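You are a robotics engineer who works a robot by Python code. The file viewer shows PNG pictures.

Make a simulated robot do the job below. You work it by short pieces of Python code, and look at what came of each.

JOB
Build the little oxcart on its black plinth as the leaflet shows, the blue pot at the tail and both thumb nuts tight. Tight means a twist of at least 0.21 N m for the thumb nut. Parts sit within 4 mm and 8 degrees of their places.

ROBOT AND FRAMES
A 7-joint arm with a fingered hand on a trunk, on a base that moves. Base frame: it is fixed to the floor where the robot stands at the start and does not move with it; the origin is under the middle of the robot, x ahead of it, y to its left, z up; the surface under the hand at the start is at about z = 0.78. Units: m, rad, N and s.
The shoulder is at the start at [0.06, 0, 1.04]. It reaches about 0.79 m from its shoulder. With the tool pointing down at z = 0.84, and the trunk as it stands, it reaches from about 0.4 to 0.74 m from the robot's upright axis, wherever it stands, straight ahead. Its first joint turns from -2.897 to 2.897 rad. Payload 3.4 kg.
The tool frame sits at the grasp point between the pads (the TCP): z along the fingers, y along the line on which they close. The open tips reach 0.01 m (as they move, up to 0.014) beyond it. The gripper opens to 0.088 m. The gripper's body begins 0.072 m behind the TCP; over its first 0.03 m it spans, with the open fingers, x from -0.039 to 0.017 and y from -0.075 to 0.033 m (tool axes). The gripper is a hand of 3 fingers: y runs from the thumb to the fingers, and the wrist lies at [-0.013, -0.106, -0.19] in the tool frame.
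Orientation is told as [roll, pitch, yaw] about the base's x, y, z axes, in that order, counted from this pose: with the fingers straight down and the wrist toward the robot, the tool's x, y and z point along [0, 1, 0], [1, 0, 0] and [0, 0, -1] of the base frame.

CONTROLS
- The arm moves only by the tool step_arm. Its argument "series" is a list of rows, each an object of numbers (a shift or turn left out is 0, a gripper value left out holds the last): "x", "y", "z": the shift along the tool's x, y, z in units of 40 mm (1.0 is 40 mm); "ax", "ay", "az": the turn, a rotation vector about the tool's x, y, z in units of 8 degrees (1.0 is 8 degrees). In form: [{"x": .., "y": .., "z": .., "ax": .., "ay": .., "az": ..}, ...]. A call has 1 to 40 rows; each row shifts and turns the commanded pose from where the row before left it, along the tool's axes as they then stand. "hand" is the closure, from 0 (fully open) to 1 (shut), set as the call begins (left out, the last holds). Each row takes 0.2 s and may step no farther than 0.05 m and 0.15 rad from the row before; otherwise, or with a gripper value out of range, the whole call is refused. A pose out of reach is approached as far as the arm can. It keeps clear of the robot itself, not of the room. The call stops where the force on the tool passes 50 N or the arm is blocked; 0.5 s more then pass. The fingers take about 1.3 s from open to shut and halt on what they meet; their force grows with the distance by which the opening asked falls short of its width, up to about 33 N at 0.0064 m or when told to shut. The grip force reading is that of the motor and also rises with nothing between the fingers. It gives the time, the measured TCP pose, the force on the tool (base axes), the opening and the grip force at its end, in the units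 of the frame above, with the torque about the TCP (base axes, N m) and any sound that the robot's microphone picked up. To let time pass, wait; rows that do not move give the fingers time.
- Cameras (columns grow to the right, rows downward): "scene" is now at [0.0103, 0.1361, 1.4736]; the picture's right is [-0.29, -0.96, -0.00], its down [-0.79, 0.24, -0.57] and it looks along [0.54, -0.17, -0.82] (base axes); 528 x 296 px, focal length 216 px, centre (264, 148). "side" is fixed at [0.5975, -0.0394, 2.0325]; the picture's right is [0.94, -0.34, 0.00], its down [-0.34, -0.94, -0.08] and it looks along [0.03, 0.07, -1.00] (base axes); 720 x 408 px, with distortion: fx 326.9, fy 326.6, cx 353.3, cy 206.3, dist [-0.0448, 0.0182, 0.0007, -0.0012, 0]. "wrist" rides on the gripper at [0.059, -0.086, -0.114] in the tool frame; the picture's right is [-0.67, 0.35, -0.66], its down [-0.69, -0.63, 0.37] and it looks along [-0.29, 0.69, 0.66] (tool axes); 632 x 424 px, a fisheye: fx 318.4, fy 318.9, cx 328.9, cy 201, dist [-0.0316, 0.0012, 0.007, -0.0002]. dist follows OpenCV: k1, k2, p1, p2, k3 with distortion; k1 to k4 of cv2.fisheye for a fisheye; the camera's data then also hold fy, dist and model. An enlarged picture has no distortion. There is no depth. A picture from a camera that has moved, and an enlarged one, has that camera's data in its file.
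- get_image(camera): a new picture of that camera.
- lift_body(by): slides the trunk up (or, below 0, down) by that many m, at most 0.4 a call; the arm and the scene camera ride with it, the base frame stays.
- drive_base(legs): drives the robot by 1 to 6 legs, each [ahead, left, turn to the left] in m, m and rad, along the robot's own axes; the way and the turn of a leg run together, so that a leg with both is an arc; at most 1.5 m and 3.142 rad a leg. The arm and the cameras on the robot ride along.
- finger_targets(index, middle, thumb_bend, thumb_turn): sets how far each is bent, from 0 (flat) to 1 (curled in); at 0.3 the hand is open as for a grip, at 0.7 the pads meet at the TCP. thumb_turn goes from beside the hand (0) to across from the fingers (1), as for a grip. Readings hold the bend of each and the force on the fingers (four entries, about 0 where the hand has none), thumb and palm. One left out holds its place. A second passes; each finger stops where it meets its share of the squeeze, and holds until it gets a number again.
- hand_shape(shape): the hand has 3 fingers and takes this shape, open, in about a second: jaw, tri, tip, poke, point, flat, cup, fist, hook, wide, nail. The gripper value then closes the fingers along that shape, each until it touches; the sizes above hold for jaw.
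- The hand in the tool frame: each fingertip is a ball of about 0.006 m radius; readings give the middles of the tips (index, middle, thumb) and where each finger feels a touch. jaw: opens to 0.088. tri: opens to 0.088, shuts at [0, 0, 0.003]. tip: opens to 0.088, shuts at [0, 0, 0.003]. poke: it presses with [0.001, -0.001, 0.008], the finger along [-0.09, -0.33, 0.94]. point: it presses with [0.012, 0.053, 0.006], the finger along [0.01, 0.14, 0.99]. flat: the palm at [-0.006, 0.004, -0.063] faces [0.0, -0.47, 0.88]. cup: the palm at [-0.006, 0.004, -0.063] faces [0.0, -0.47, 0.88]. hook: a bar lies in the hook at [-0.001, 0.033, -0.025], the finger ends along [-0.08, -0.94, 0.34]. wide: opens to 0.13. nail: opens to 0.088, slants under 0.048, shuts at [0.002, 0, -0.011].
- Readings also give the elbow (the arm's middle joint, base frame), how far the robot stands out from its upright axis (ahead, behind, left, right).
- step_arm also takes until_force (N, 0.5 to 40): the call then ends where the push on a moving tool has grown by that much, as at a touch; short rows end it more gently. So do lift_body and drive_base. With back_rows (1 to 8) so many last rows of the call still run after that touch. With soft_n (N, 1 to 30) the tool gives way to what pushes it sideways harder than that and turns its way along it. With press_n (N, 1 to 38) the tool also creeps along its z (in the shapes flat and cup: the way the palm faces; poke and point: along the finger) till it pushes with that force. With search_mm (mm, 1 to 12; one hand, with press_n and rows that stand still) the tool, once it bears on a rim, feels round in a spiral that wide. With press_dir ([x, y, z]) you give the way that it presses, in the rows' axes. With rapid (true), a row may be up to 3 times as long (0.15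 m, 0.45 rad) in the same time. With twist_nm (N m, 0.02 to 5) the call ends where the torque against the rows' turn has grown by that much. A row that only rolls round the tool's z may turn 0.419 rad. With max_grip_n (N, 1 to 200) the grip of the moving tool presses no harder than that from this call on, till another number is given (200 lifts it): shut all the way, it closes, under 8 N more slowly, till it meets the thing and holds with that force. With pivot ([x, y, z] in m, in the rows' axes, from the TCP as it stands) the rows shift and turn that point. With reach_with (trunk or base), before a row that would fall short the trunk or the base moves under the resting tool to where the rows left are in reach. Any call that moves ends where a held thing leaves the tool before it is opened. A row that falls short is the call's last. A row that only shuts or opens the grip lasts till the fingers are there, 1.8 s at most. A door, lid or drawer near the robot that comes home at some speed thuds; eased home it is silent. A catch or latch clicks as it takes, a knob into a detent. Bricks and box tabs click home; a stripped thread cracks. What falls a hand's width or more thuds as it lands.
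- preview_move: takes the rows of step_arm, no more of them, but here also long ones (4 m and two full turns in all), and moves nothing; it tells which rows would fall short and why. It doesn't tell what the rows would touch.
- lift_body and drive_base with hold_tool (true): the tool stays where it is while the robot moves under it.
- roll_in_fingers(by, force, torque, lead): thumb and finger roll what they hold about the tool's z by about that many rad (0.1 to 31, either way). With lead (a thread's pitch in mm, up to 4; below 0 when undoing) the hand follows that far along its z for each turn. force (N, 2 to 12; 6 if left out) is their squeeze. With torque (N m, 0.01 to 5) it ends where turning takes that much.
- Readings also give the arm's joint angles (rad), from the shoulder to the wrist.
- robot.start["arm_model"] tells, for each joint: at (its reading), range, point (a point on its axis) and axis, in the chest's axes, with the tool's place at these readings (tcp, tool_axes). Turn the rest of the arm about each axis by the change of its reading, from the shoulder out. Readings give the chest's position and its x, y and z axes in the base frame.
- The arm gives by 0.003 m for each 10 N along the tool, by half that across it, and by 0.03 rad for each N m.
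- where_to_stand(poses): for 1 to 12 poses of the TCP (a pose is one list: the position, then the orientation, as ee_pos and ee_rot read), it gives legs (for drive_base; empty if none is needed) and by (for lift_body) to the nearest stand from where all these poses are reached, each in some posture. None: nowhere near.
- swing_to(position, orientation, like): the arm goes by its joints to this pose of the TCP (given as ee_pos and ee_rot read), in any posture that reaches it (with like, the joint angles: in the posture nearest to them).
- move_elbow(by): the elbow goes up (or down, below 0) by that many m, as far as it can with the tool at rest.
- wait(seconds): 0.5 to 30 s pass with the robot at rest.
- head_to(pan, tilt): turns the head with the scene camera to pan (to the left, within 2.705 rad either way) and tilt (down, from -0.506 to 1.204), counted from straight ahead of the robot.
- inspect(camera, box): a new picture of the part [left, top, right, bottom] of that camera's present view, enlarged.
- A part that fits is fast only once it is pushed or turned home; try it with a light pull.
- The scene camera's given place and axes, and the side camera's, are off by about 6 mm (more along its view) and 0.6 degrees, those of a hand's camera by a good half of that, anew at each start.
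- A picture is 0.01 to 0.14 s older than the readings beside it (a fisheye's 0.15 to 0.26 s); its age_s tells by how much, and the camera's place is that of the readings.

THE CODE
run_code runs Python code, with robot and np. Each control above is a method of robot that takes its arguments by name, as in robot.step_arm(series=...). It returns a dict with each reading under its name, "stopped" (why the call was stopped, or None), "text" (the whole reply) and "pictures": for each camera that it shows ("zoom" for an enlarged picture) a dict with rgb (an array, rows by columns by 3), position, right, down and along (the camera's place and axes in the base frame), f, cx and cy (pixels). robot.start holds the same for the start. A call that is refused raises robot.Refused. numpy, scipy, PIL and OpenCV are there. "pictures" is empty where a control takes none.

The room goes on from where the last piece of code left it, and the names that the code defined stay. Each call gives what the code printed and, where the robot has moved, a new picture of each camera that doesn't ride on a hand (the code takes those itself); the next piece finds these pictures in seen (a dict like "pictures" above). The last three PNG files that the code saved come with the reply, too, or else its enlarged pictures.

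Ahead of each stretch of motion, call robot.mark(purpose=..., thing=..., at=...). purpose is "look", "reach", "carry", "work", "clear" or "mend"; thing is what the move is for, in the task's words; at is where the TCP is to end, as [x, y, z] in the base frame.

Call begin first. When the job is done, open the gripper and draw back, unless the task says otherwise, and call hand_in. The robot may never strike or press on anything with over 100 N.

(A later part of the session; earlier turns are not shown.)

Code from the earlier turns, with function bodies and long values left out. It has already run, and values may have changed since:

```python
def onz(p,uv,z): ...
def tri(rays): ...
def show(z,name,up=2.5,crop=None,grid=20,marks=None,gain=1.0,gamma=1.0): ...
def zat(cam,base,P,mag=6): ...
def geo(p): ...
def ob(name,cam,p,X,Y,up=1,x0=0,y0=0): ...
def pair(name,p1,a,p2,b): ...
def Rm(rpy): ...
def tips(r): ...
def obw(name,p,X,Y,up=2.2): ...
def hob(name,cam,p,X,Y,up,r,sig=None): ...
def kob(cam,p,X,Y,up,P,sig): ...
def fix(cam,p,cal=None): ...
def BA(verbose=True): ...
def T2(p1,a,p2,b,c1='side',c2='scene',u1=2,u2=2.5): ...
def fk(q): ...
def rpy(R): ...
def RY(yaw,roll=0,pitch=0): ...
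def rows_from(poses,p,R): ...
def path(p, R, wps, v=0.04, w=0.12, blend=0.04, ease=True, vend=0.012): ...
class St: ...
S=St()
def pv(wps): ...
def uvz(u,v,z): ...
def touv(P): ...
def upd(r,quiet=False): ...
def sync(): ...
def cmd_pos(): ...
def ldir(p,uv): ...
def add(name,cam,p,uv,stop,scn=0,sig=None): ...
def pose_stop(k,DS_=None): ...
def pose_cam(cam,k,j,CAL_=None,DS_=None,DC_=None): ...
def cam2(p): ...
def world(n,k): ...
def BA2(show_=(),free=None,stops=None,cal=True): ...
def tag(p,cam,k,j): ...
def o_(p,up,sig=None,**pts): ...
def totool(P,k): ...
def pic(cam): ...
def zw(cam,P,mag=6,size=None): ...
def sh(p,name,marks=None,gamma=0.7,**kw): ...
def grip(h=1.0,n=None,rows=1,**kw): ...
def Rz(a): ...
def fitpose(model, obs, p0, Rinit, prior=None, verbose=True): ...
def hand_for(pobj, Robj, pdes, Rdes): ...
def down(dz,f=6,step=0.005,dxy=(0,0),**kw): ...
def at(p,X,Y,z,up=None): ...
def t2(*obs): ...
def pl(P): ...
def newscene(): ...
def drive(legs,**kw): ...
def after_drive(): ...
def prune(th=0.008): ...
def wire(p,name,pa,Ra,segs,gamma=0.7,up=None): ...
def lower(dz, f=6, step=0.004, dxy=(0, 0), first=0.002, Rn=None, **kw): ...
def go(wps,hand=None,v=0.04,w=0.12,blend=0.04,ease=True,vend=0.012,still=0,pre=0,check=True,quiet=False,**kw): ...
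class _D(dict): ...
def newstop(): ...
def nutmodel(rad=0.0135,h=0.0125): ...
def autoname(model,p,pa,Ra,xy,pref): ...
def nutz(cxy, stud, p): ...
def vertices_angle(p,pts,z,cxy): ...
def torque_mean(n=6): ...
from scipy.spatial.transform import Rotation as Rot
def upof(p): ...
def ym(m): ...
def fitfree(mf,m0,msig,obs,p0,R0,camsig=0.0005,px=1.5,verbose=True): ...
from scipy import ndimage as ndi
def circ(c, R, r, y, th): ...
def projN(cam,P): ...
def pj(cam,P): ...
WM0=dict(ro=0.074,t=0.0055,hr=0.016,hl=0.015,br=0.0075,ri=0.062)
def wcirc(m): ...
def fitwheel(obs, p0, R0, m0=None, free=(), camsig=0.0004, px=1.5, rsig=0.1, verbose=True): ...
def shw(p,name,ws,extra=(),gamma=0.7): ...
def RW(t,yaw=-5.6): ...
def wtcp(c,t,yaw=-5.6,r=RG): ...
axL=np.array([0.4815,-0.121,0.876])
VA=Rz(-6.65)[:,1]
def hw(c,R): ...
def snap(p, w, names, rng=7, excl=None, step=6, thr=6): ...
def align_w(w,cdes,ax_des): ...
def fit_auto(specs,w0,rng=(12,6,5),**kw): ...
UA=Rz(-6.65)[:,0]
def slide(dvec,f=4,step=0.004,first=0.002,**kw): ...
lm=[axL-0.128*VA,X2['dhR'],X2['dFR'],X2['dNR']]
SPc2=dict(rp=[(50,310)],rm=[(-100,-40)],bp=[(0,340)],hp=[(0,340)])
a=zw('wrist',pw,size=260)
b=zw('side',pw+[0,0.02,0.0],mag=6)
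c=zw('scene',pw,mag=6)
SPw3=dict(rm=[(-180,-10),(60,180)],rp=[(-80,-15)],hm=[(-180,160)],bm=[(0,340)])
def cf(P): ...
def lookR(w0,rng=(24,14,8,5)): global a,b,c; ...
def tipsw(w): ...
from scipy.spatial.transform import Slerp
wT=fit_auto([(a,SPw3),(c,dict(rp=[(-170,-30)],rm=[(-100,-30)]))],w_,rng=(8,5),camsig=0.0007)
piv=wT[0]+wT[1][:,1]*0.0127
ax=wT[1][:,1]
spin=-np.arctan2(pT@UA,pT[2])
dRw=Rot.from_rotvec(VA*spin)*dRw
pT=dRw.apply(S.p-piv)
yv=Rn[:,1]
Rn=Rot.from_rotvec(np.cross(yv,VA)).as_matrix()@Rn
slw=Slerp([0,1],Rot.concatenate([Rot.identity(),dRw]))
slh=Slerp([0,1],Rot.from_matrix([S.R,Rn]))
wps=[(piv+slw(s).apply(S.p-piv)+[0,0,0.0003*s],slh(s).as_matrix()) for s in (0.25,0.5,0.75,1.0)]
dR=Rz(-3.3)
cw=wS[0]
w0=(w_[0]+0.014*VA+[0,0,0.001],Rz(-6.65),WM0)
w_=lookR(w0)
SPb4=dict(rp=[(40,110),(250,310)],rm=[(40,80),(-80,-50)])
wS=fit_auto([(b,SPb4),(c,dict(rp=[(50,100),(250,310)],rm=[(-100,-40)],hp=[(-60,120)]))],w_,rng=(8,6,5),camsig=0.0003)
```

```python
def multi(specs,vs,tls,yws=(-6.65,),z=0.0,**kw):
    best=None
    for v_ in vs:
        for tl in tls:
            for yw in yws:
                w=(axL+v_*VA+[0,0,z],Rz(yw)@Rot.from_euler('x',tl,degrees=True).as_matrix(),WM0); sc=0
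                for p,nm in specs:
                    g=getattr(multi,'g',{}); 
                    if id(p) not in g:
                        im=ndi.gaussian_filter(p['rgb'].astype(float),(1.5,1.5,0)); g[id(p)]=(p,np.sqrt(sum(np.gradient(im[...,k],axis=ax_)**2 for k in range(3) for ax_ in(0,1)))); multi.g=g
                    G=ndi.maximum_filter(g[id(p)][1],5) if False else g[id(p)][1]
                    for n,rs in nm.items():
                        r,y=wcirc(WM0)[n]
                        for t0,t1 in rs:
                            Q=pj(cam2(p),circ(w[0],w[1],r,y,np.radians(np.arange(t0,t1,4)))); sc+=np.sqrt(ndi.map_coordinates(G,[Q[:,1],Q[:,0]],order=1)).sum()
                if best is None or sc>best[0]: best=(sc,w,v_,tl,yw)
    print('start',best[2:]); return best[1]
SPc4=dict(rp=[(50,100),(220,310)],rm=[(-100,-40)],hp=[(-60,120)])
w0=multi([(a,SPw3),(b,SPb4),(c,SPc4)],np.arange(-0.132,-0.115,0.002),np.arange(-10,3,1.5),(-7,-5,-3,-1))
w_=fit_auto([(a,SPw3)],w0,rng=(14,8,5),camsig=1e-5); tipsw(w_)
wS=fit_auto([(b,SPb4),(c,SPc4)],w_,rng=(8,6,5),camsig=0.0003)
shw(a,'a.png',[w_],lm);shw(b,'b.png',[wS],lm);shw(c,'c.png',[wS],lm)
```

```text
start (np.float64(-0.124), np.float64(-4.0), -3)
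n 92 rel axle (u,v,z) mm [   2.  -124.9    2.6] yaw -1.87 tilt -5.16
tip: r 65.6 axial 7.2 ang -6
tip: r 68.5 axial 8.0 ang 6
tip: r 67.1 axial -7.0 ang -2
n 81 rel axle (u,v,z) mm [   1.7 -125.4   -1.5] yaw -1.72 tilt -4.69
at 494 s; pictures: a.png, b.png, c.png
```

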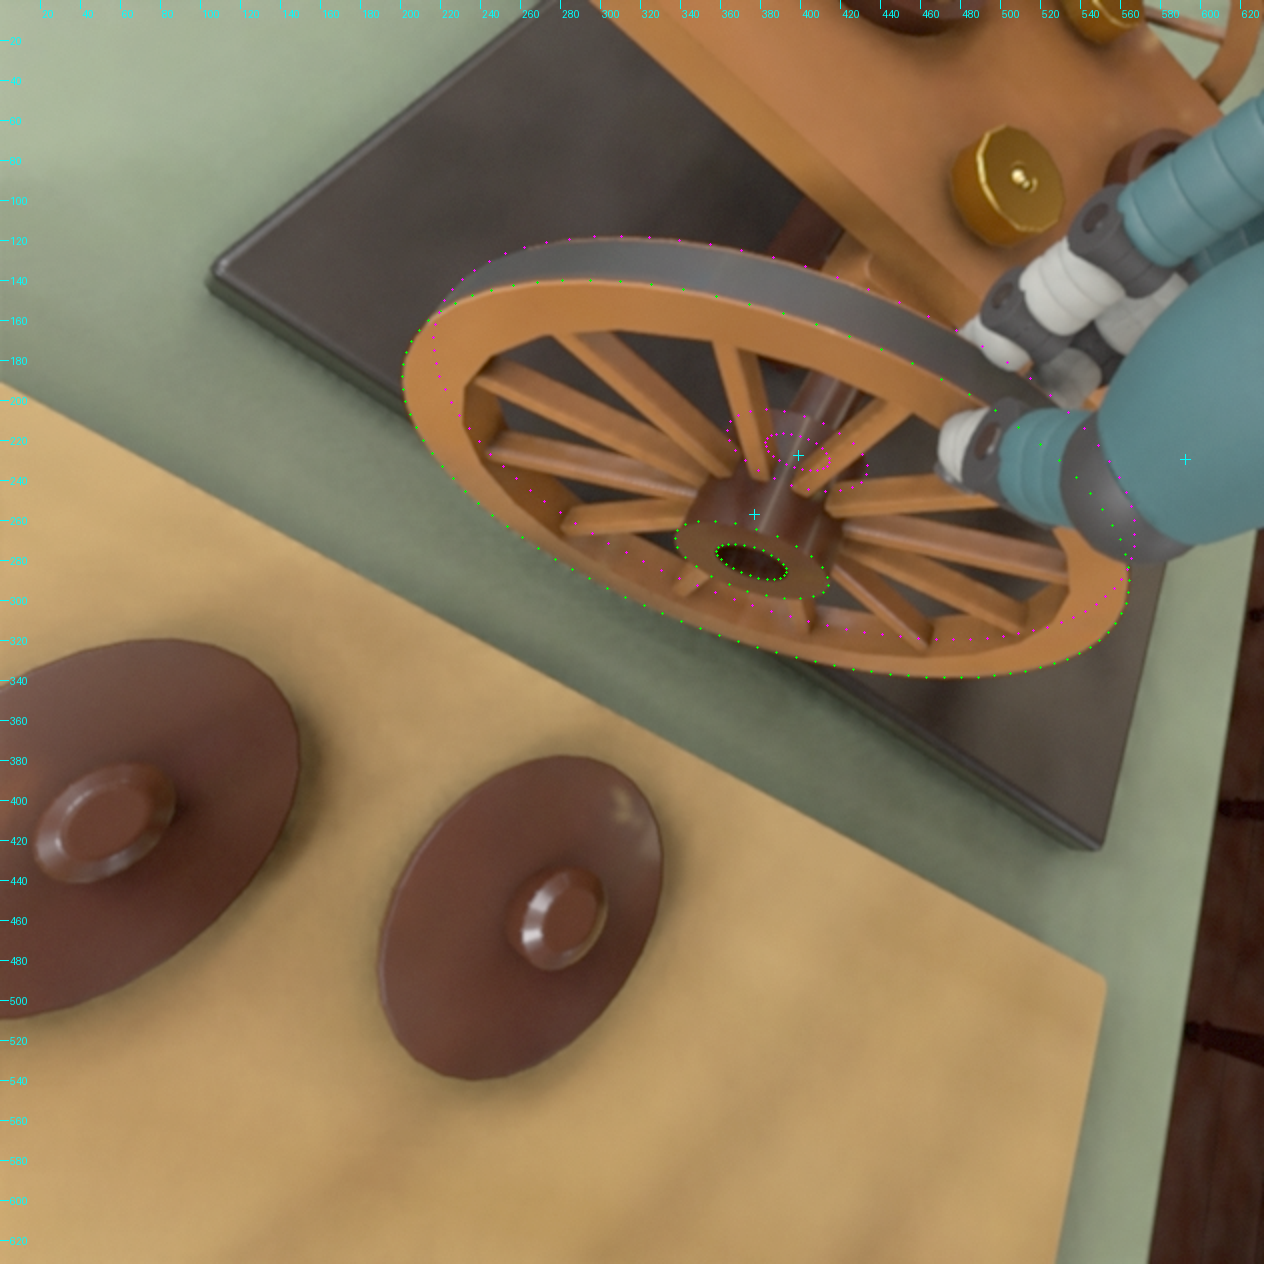

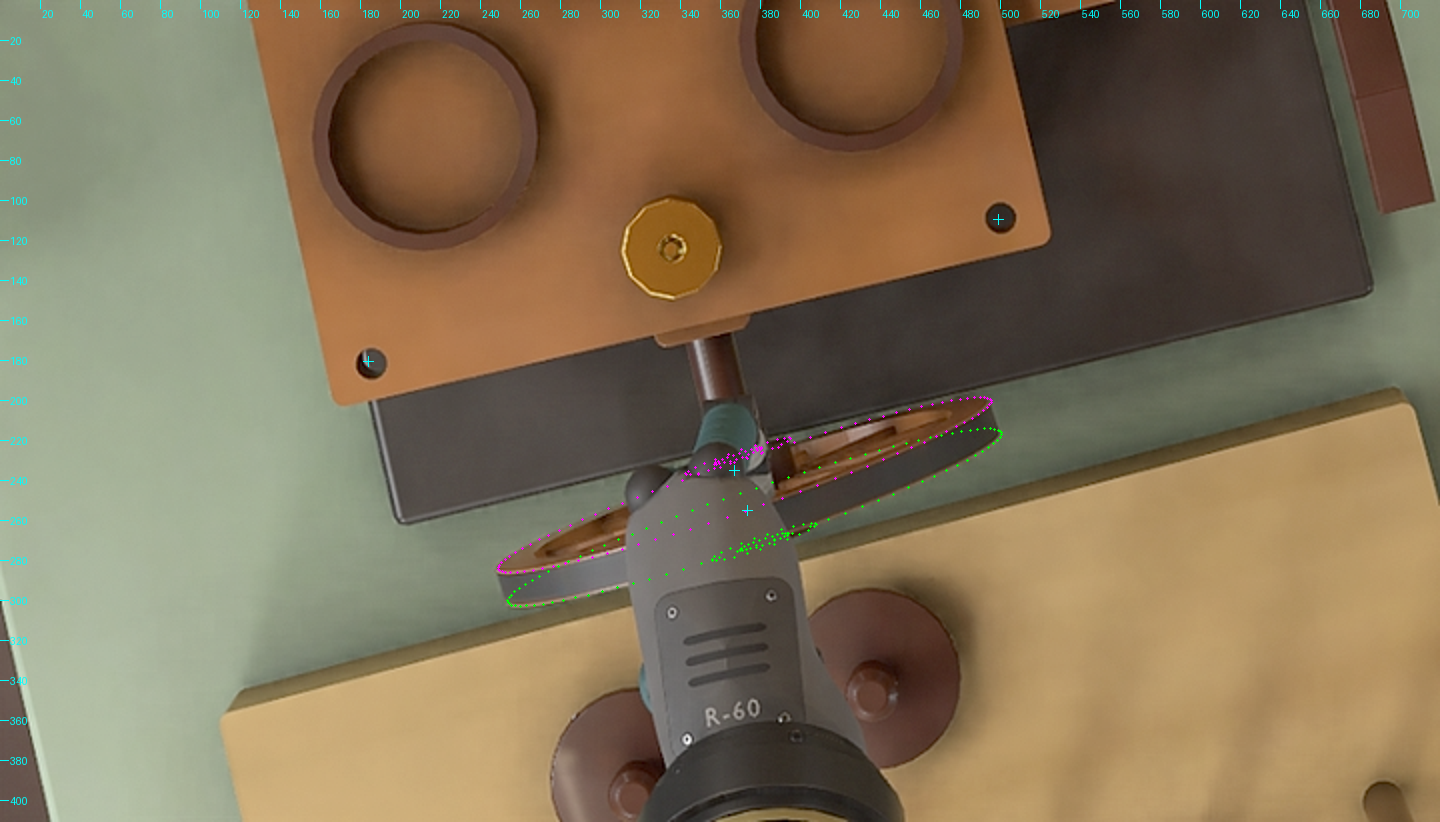

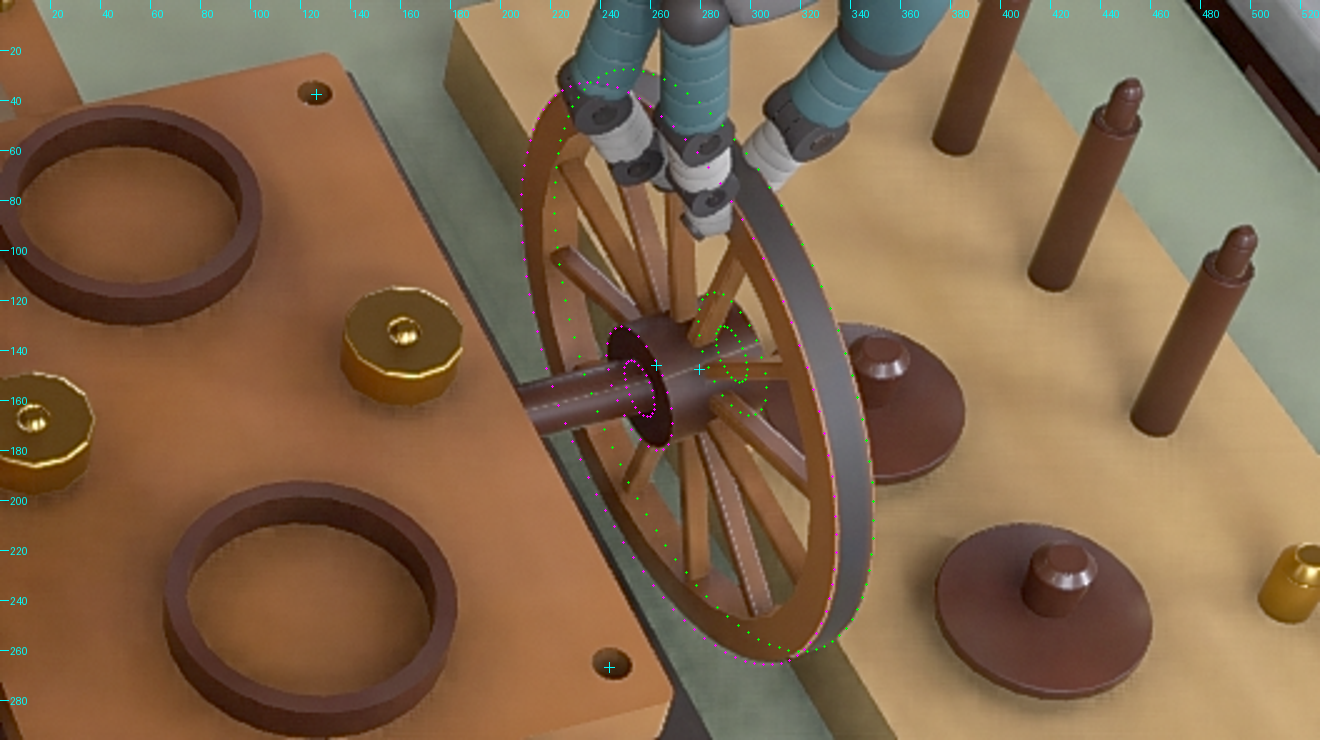

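```python
dR=Rz(-5)@Rot.from_rotvec(UA*np.radians(7)).as_matrix()
pc=S.p+S.R@np.array([0,-0.002,0.003])
go([(pc+dR@(S.p-pc)+[0,0,0.0004]-0.001*UA,dR@S.R)],v=0.003,w=0.03,still=3)
def relook(vs,tls=np.arange(-8,7,1.5),yws=(-11,-9,-7,-5,-3,-1)):
    global a,b,c,w_,wS
    newstop(); P=axL+np.mean(vs)*VA
    a=zw('wrist',P,size=280); b=zw('side',P+[0,0.02,0.0],mag=6); c=zw('scene',P,mag=6); multi.g={}
    w0=multi([(a,SPw3),(b,SPb4),(c,SPc4)],vs,tls,yws)
    w_=fit_auto([(a,SPw3)],w0,rng=(14,8,5),camsig=1e-5); tipsw(w_)
    wS=fit_auto([(b,SPb4),(c,SPc4)],w_,rng=(8,6,5),camsig=0.0003)
    shw(a,'a.png',[w_],lm);shw(b,'b.png',[wS],lm);shw(c,'c.png',[wS],lm)
relook(np.arange(-0.128,-0.110,0.002))
```

```text
t 496.0 stop None pos [0.4663, -0.2361, 0.9469] rot [-1.5 -6.9 74.9] F [-0.5, 0.0, -0.8] T [0.0, 0.04, 0.0] gap 0.0024 grip 12.0
  q [1.183, 0.85, 0.778, 1.265, 0.162, 1.48, -1.972] ff [6.8, 3.2, 0.1, 0.1, 9.4, 0.0] tips [[0.0055, 0.002, 0.0031], [-0.0086, 0.0048, 0.003], [-0.0007, -0.0076, 0.0003]] chest [0.0394, 0.0011, 1.0399]
  > mean force: [-0.14, -0.24, -1.27]
  > touch: [[0.0066, 0.002, 0.0027], [-0.0113, 0.0042, 0.0045], [-0.0003, -0.0072, 0.0]]
  > joints allow a turn about the tool's z of: [1.745, -0.873]
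start (np.float64(-0.12), np.float64(-2.0), -9)
n 92 rel axle (u,v,z) mm [   0.3 -120.1    1.9] yaw -8.40 tilt -1.46
tip: r 67.9 axial 4.8 ang -6
tip: r 68.8 axial 5.9 ang 6
tip: r 69.1 axial -5.7 ang -2
n 80 rel axle (u,v,z) mm [   0.4 -120.4   -1.6] yaw -8.79 tilt -1.13
at 496 s; pictures: scene, side, a.png, b.png, c.png
```

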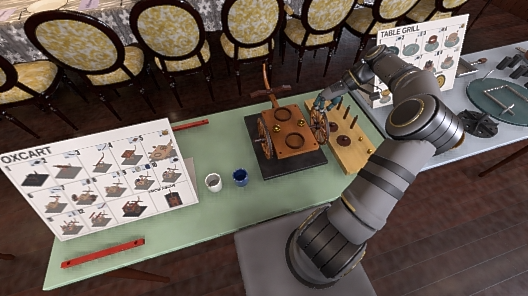

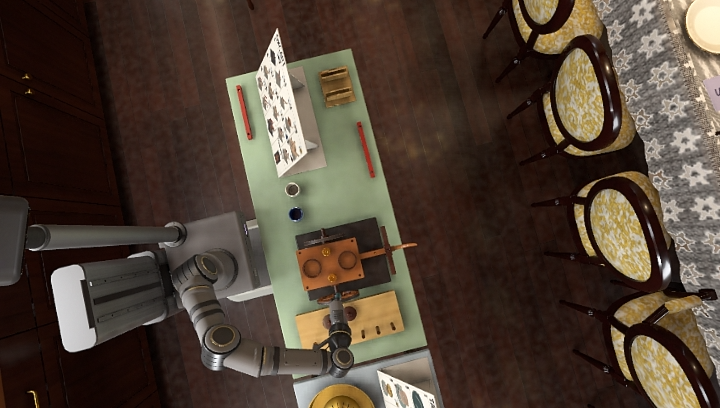

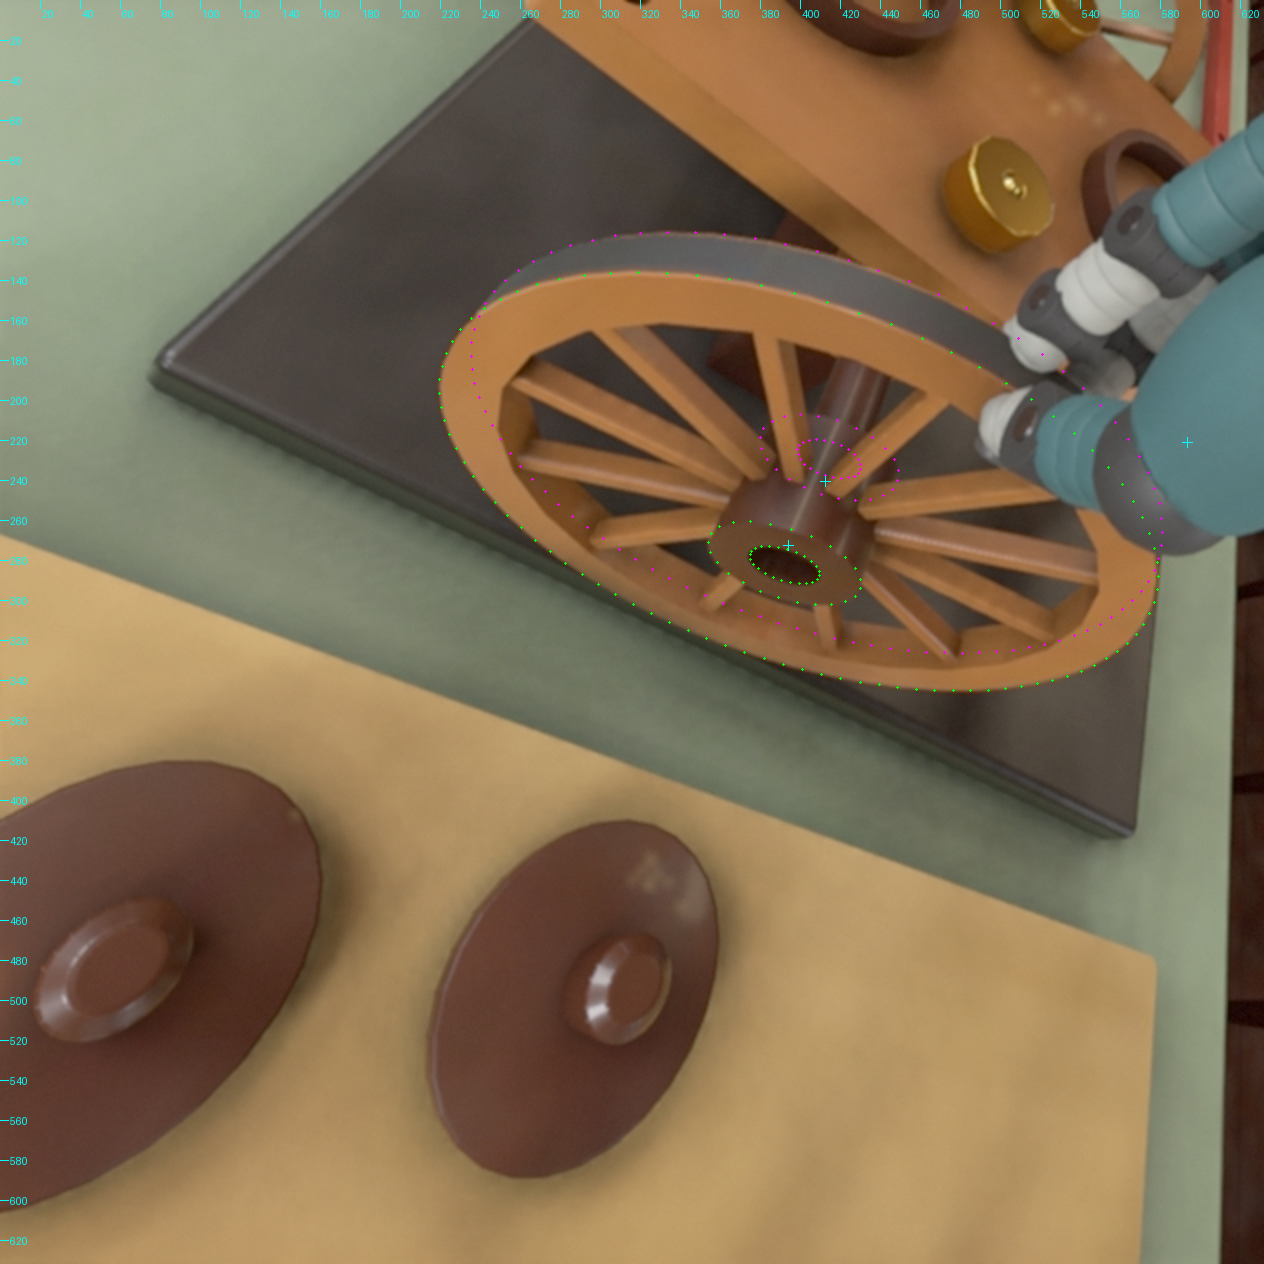

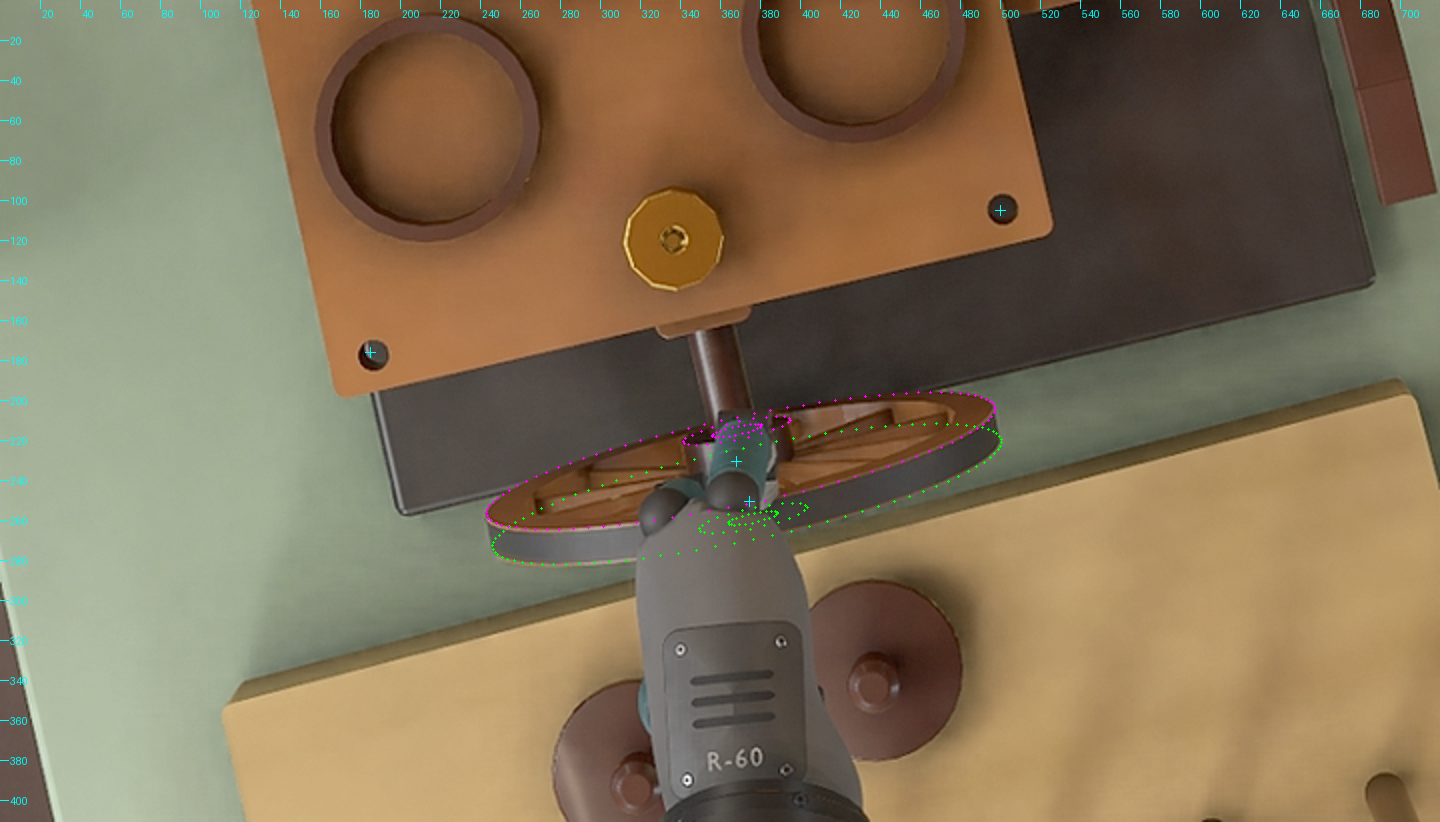

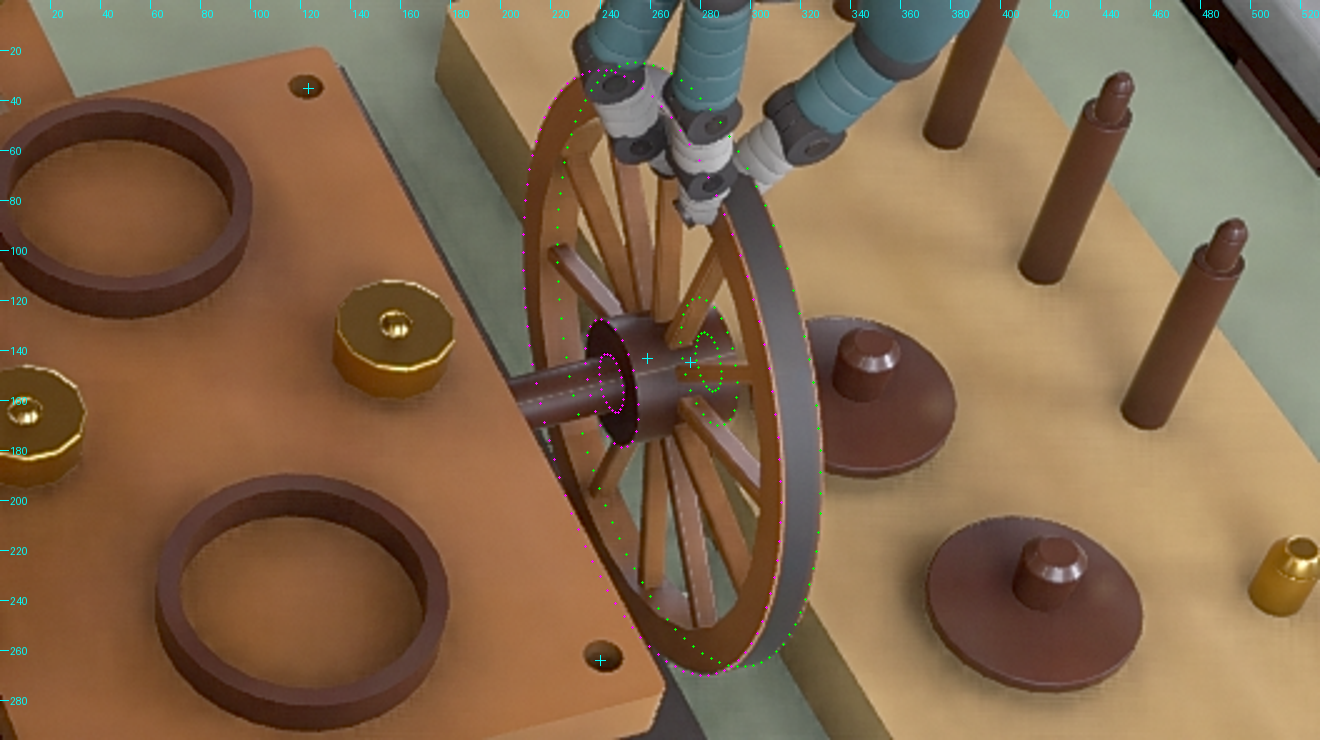

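```python
dR=Rz(1.0)@Rot.from_rotvec(UA*np.radians(3.0)).as_matrix()
go([(S.p+0.002*VA,dR@S.R),(S.p+0.014*VA,dR@S.R)],v=0.003,w=0.03,still=2,until_force=3)
relook(np.arange(-0.120,-0.100,0.002))
```

```text
t 498.0 stop None pos [0.4684, -0.2227, 0.9473] rot [ -1.3 -10.   75.9] F [-0.8, -0.9, -0.4] T [-0.1, 0.03, 0.01] gap 0.0019 grip 12.0
  q [1.192, 0.857, 0.796, 1.292, 0.19, 1.485, -1.979] ff [6.4, 4.2, 0.0, 0.1, 12.0, 0.0] tips [[0.0055, 0.002, 0.0031], [-0.0086, 0.0048, 0.003], [-0.0007, -0.0076, 0.0003]] chest [0.0393, 0.0009, 1.0399]
  > mean force: [-0.23, -2.28, 1.3]
  > touch: [[0.005, 0.0008, 0.0032], [-0.0107, 0.0027, 0.0051], [0.0003, -0.0088, 0.0018]]
  > joints allow a turn about the tool's z of: [1.745, -0.873]
start (np.float64(-0.10999999999999999), np.float64(-3.5), -7)
n 87 rel axle (u,v,z) mm [   1.3 -109.5    1.6] yaw -6.66 tilt -4.01
tip: r 68.8 axial 5.4 ang -7
tip: r 69.6 axial 6.2 ang 5
tip: r 68.9 axial -5.3 ang -2
n 81 rel axle (u,v,z) mm [   0.9 -110.9   -1.6] yaw -6.88 tilt -3.60
at 498 s; pictures: scene, side, a.png, b.png, c.png
```

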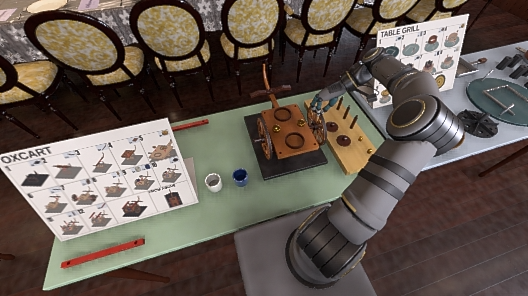

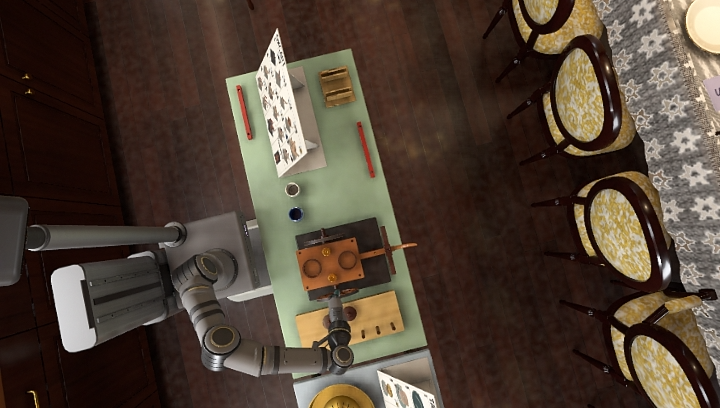

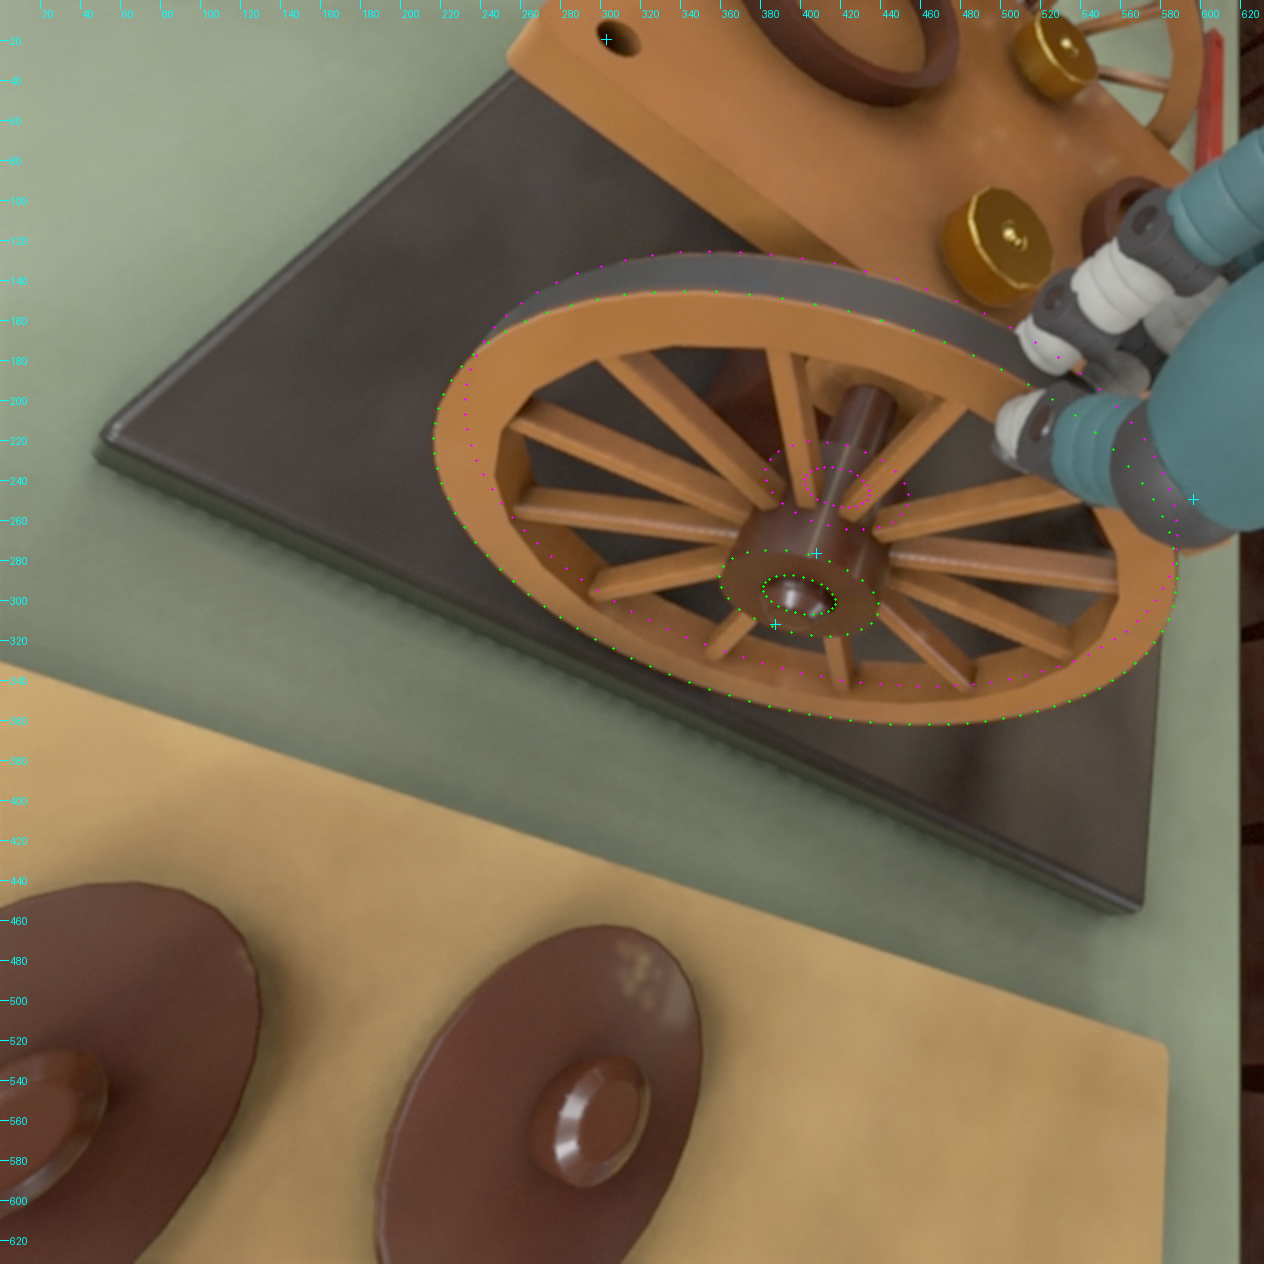

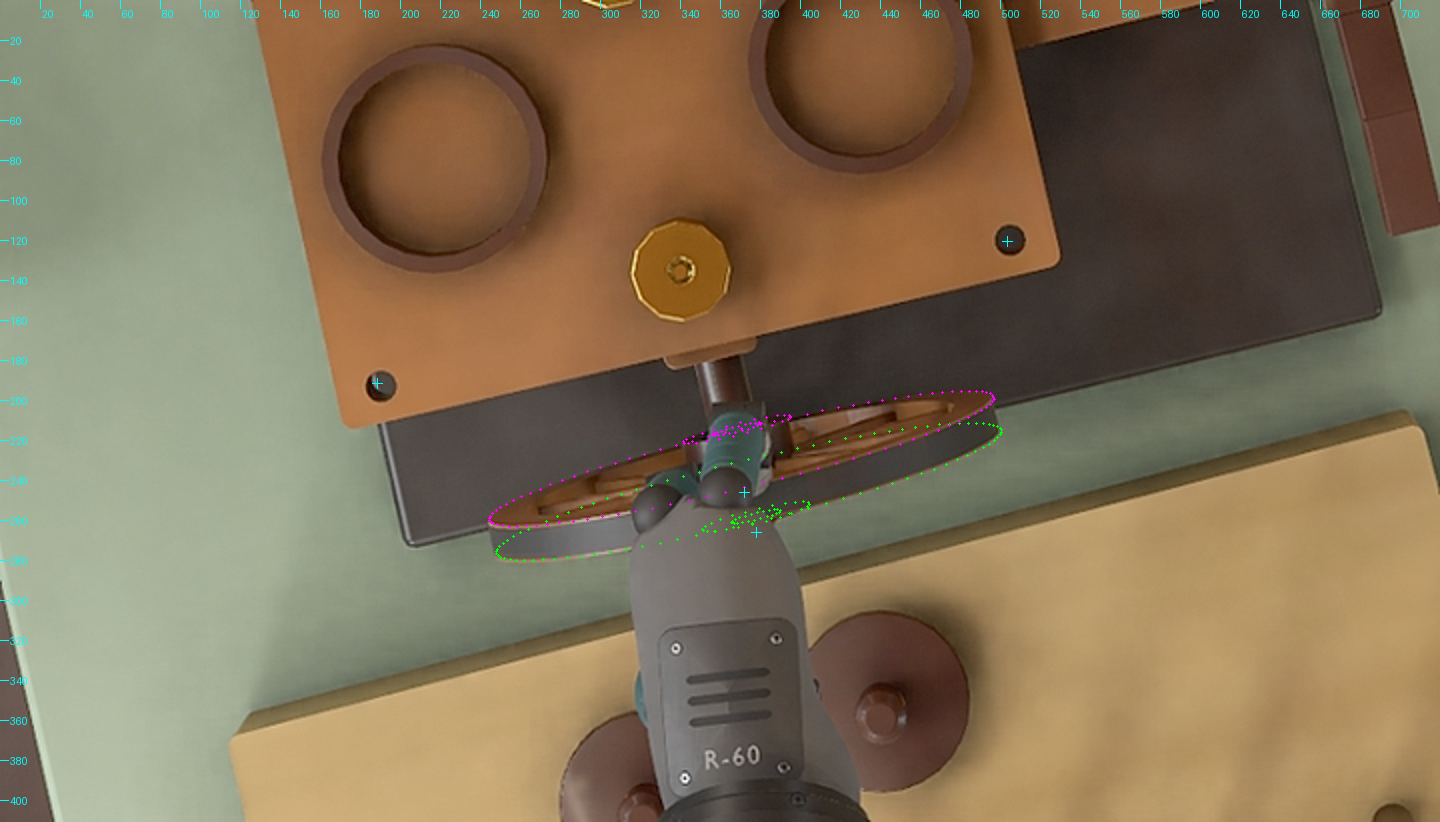

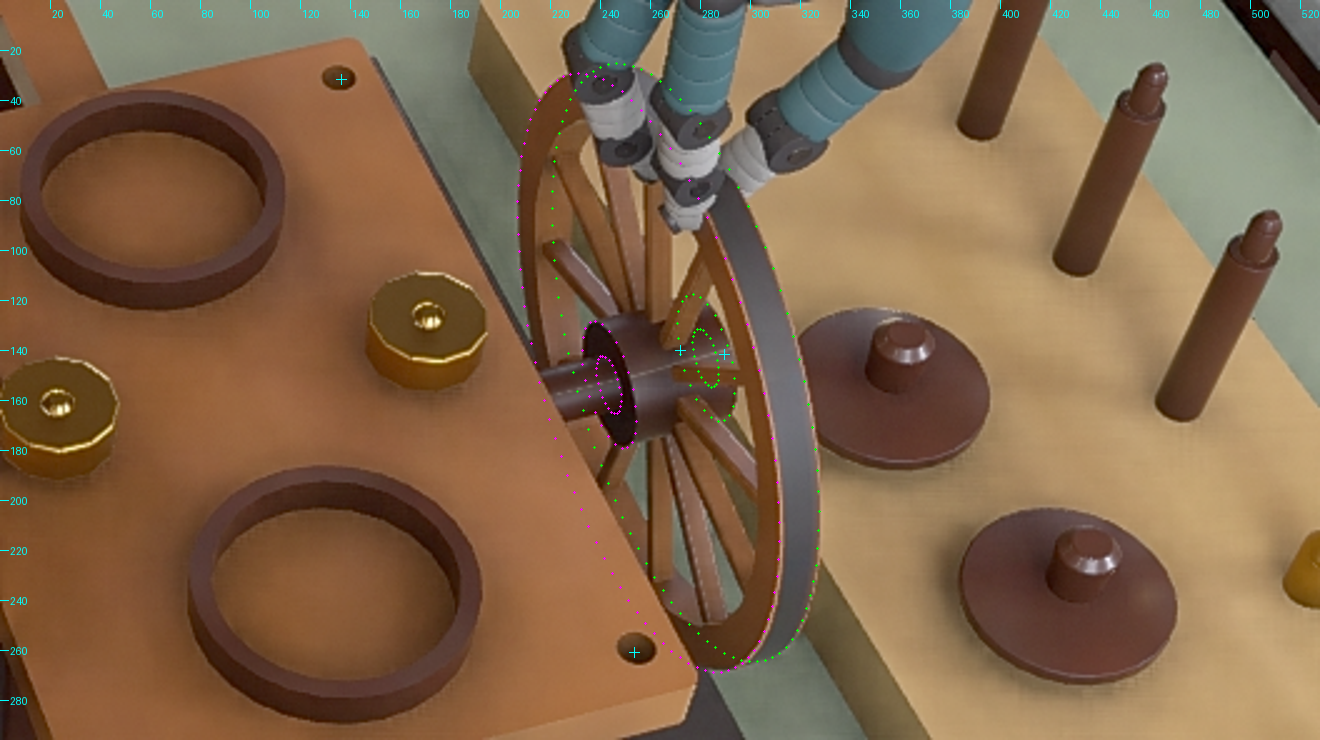

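```python
def CF(u,v,z): return axL+u*UA+v*VA+np.array([0,0,z])
Rp=RY(-16.6,20)
robot.mark(purpose='clear',thing='wheel',at=[float(x) for x in S.p+[0,0,0.024]])
go([(S.p-0.002*VA+[0,0,0.024],None)],hand=0.79,pre=2,v=0.015,quiet=True)
pt=CF(0.0005,-0.142,0.001)
robot.mark(purpose='reach',thing='wheel hub',at=[float(x) for x in pt])
wps=[(CF(0,-0.165,0.09),RY(25,12)),(CF(0,-0.155,0.04),Rp),(pt,Rp)]
go(wps,blend=0.025)
newstop(); P=axL-0.111*VA
a=zw('wrist',S.p,size=200); b=zw('side',P+[0,0.02,0.0],mag=6); c=zw('scene',P,mag=6); multi.g={}
w0=multi([(b,SPb4),(c,SPc4)],np.arange(-0.116,-0.104,0.002),np.arange(-4,4,1.5),(-9,-7,-5))
wS=fit_auto([(b,SPb4),(c,SPc4)],w0,rng=(8,6,5),camsig=0.0003)
for t in S.r['fingertips']: print(cf(S.p+S.R@np.array(t)))
shw(a,'a.png',[wS],lm);shw(b,'b.png',[wS],lm);shw(c,'c.png',[wS],lm)
```

```text
t 504.1 stop None pos [0.4652, -0.2609, 0.8753] rot [ 19.9   0.2 -16.3] F [-0.7, -0.5, 0.5] T [0.02, -0.01, 0.02] gap 0.0202 grip 0.0
  q [1.319, 0.564, 0.613, 1.916, 0.709, 0.483, -1.126] ff [0.0, 0.1, 0.0, 0.0, 0.1, 0.0] tips [[0.0051, 0.0155, 0.0033], [-0.0094, 0.0144, 0.0039], [0.0001, -0.0166, 0.0018]] chest [0.0392, 0.0013, 1.0399]
  > joints allow a turn about the tool's z of: [2.967, -2.094]
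start (np.float64(-0.11), np.float64(-1.0), -7)
n 76 rel axle (u,v,z) mm [   0.6 -110.3   -2.2] yaw -7.07 tilt 0.04
[  16.8 -138.8   -0.4]
[  13.4 -151.9   -5.9]
[ -15.7 -138.4   -0.7]
at 504 s; pictures: scene, side, a.png, b.png, c.png
```

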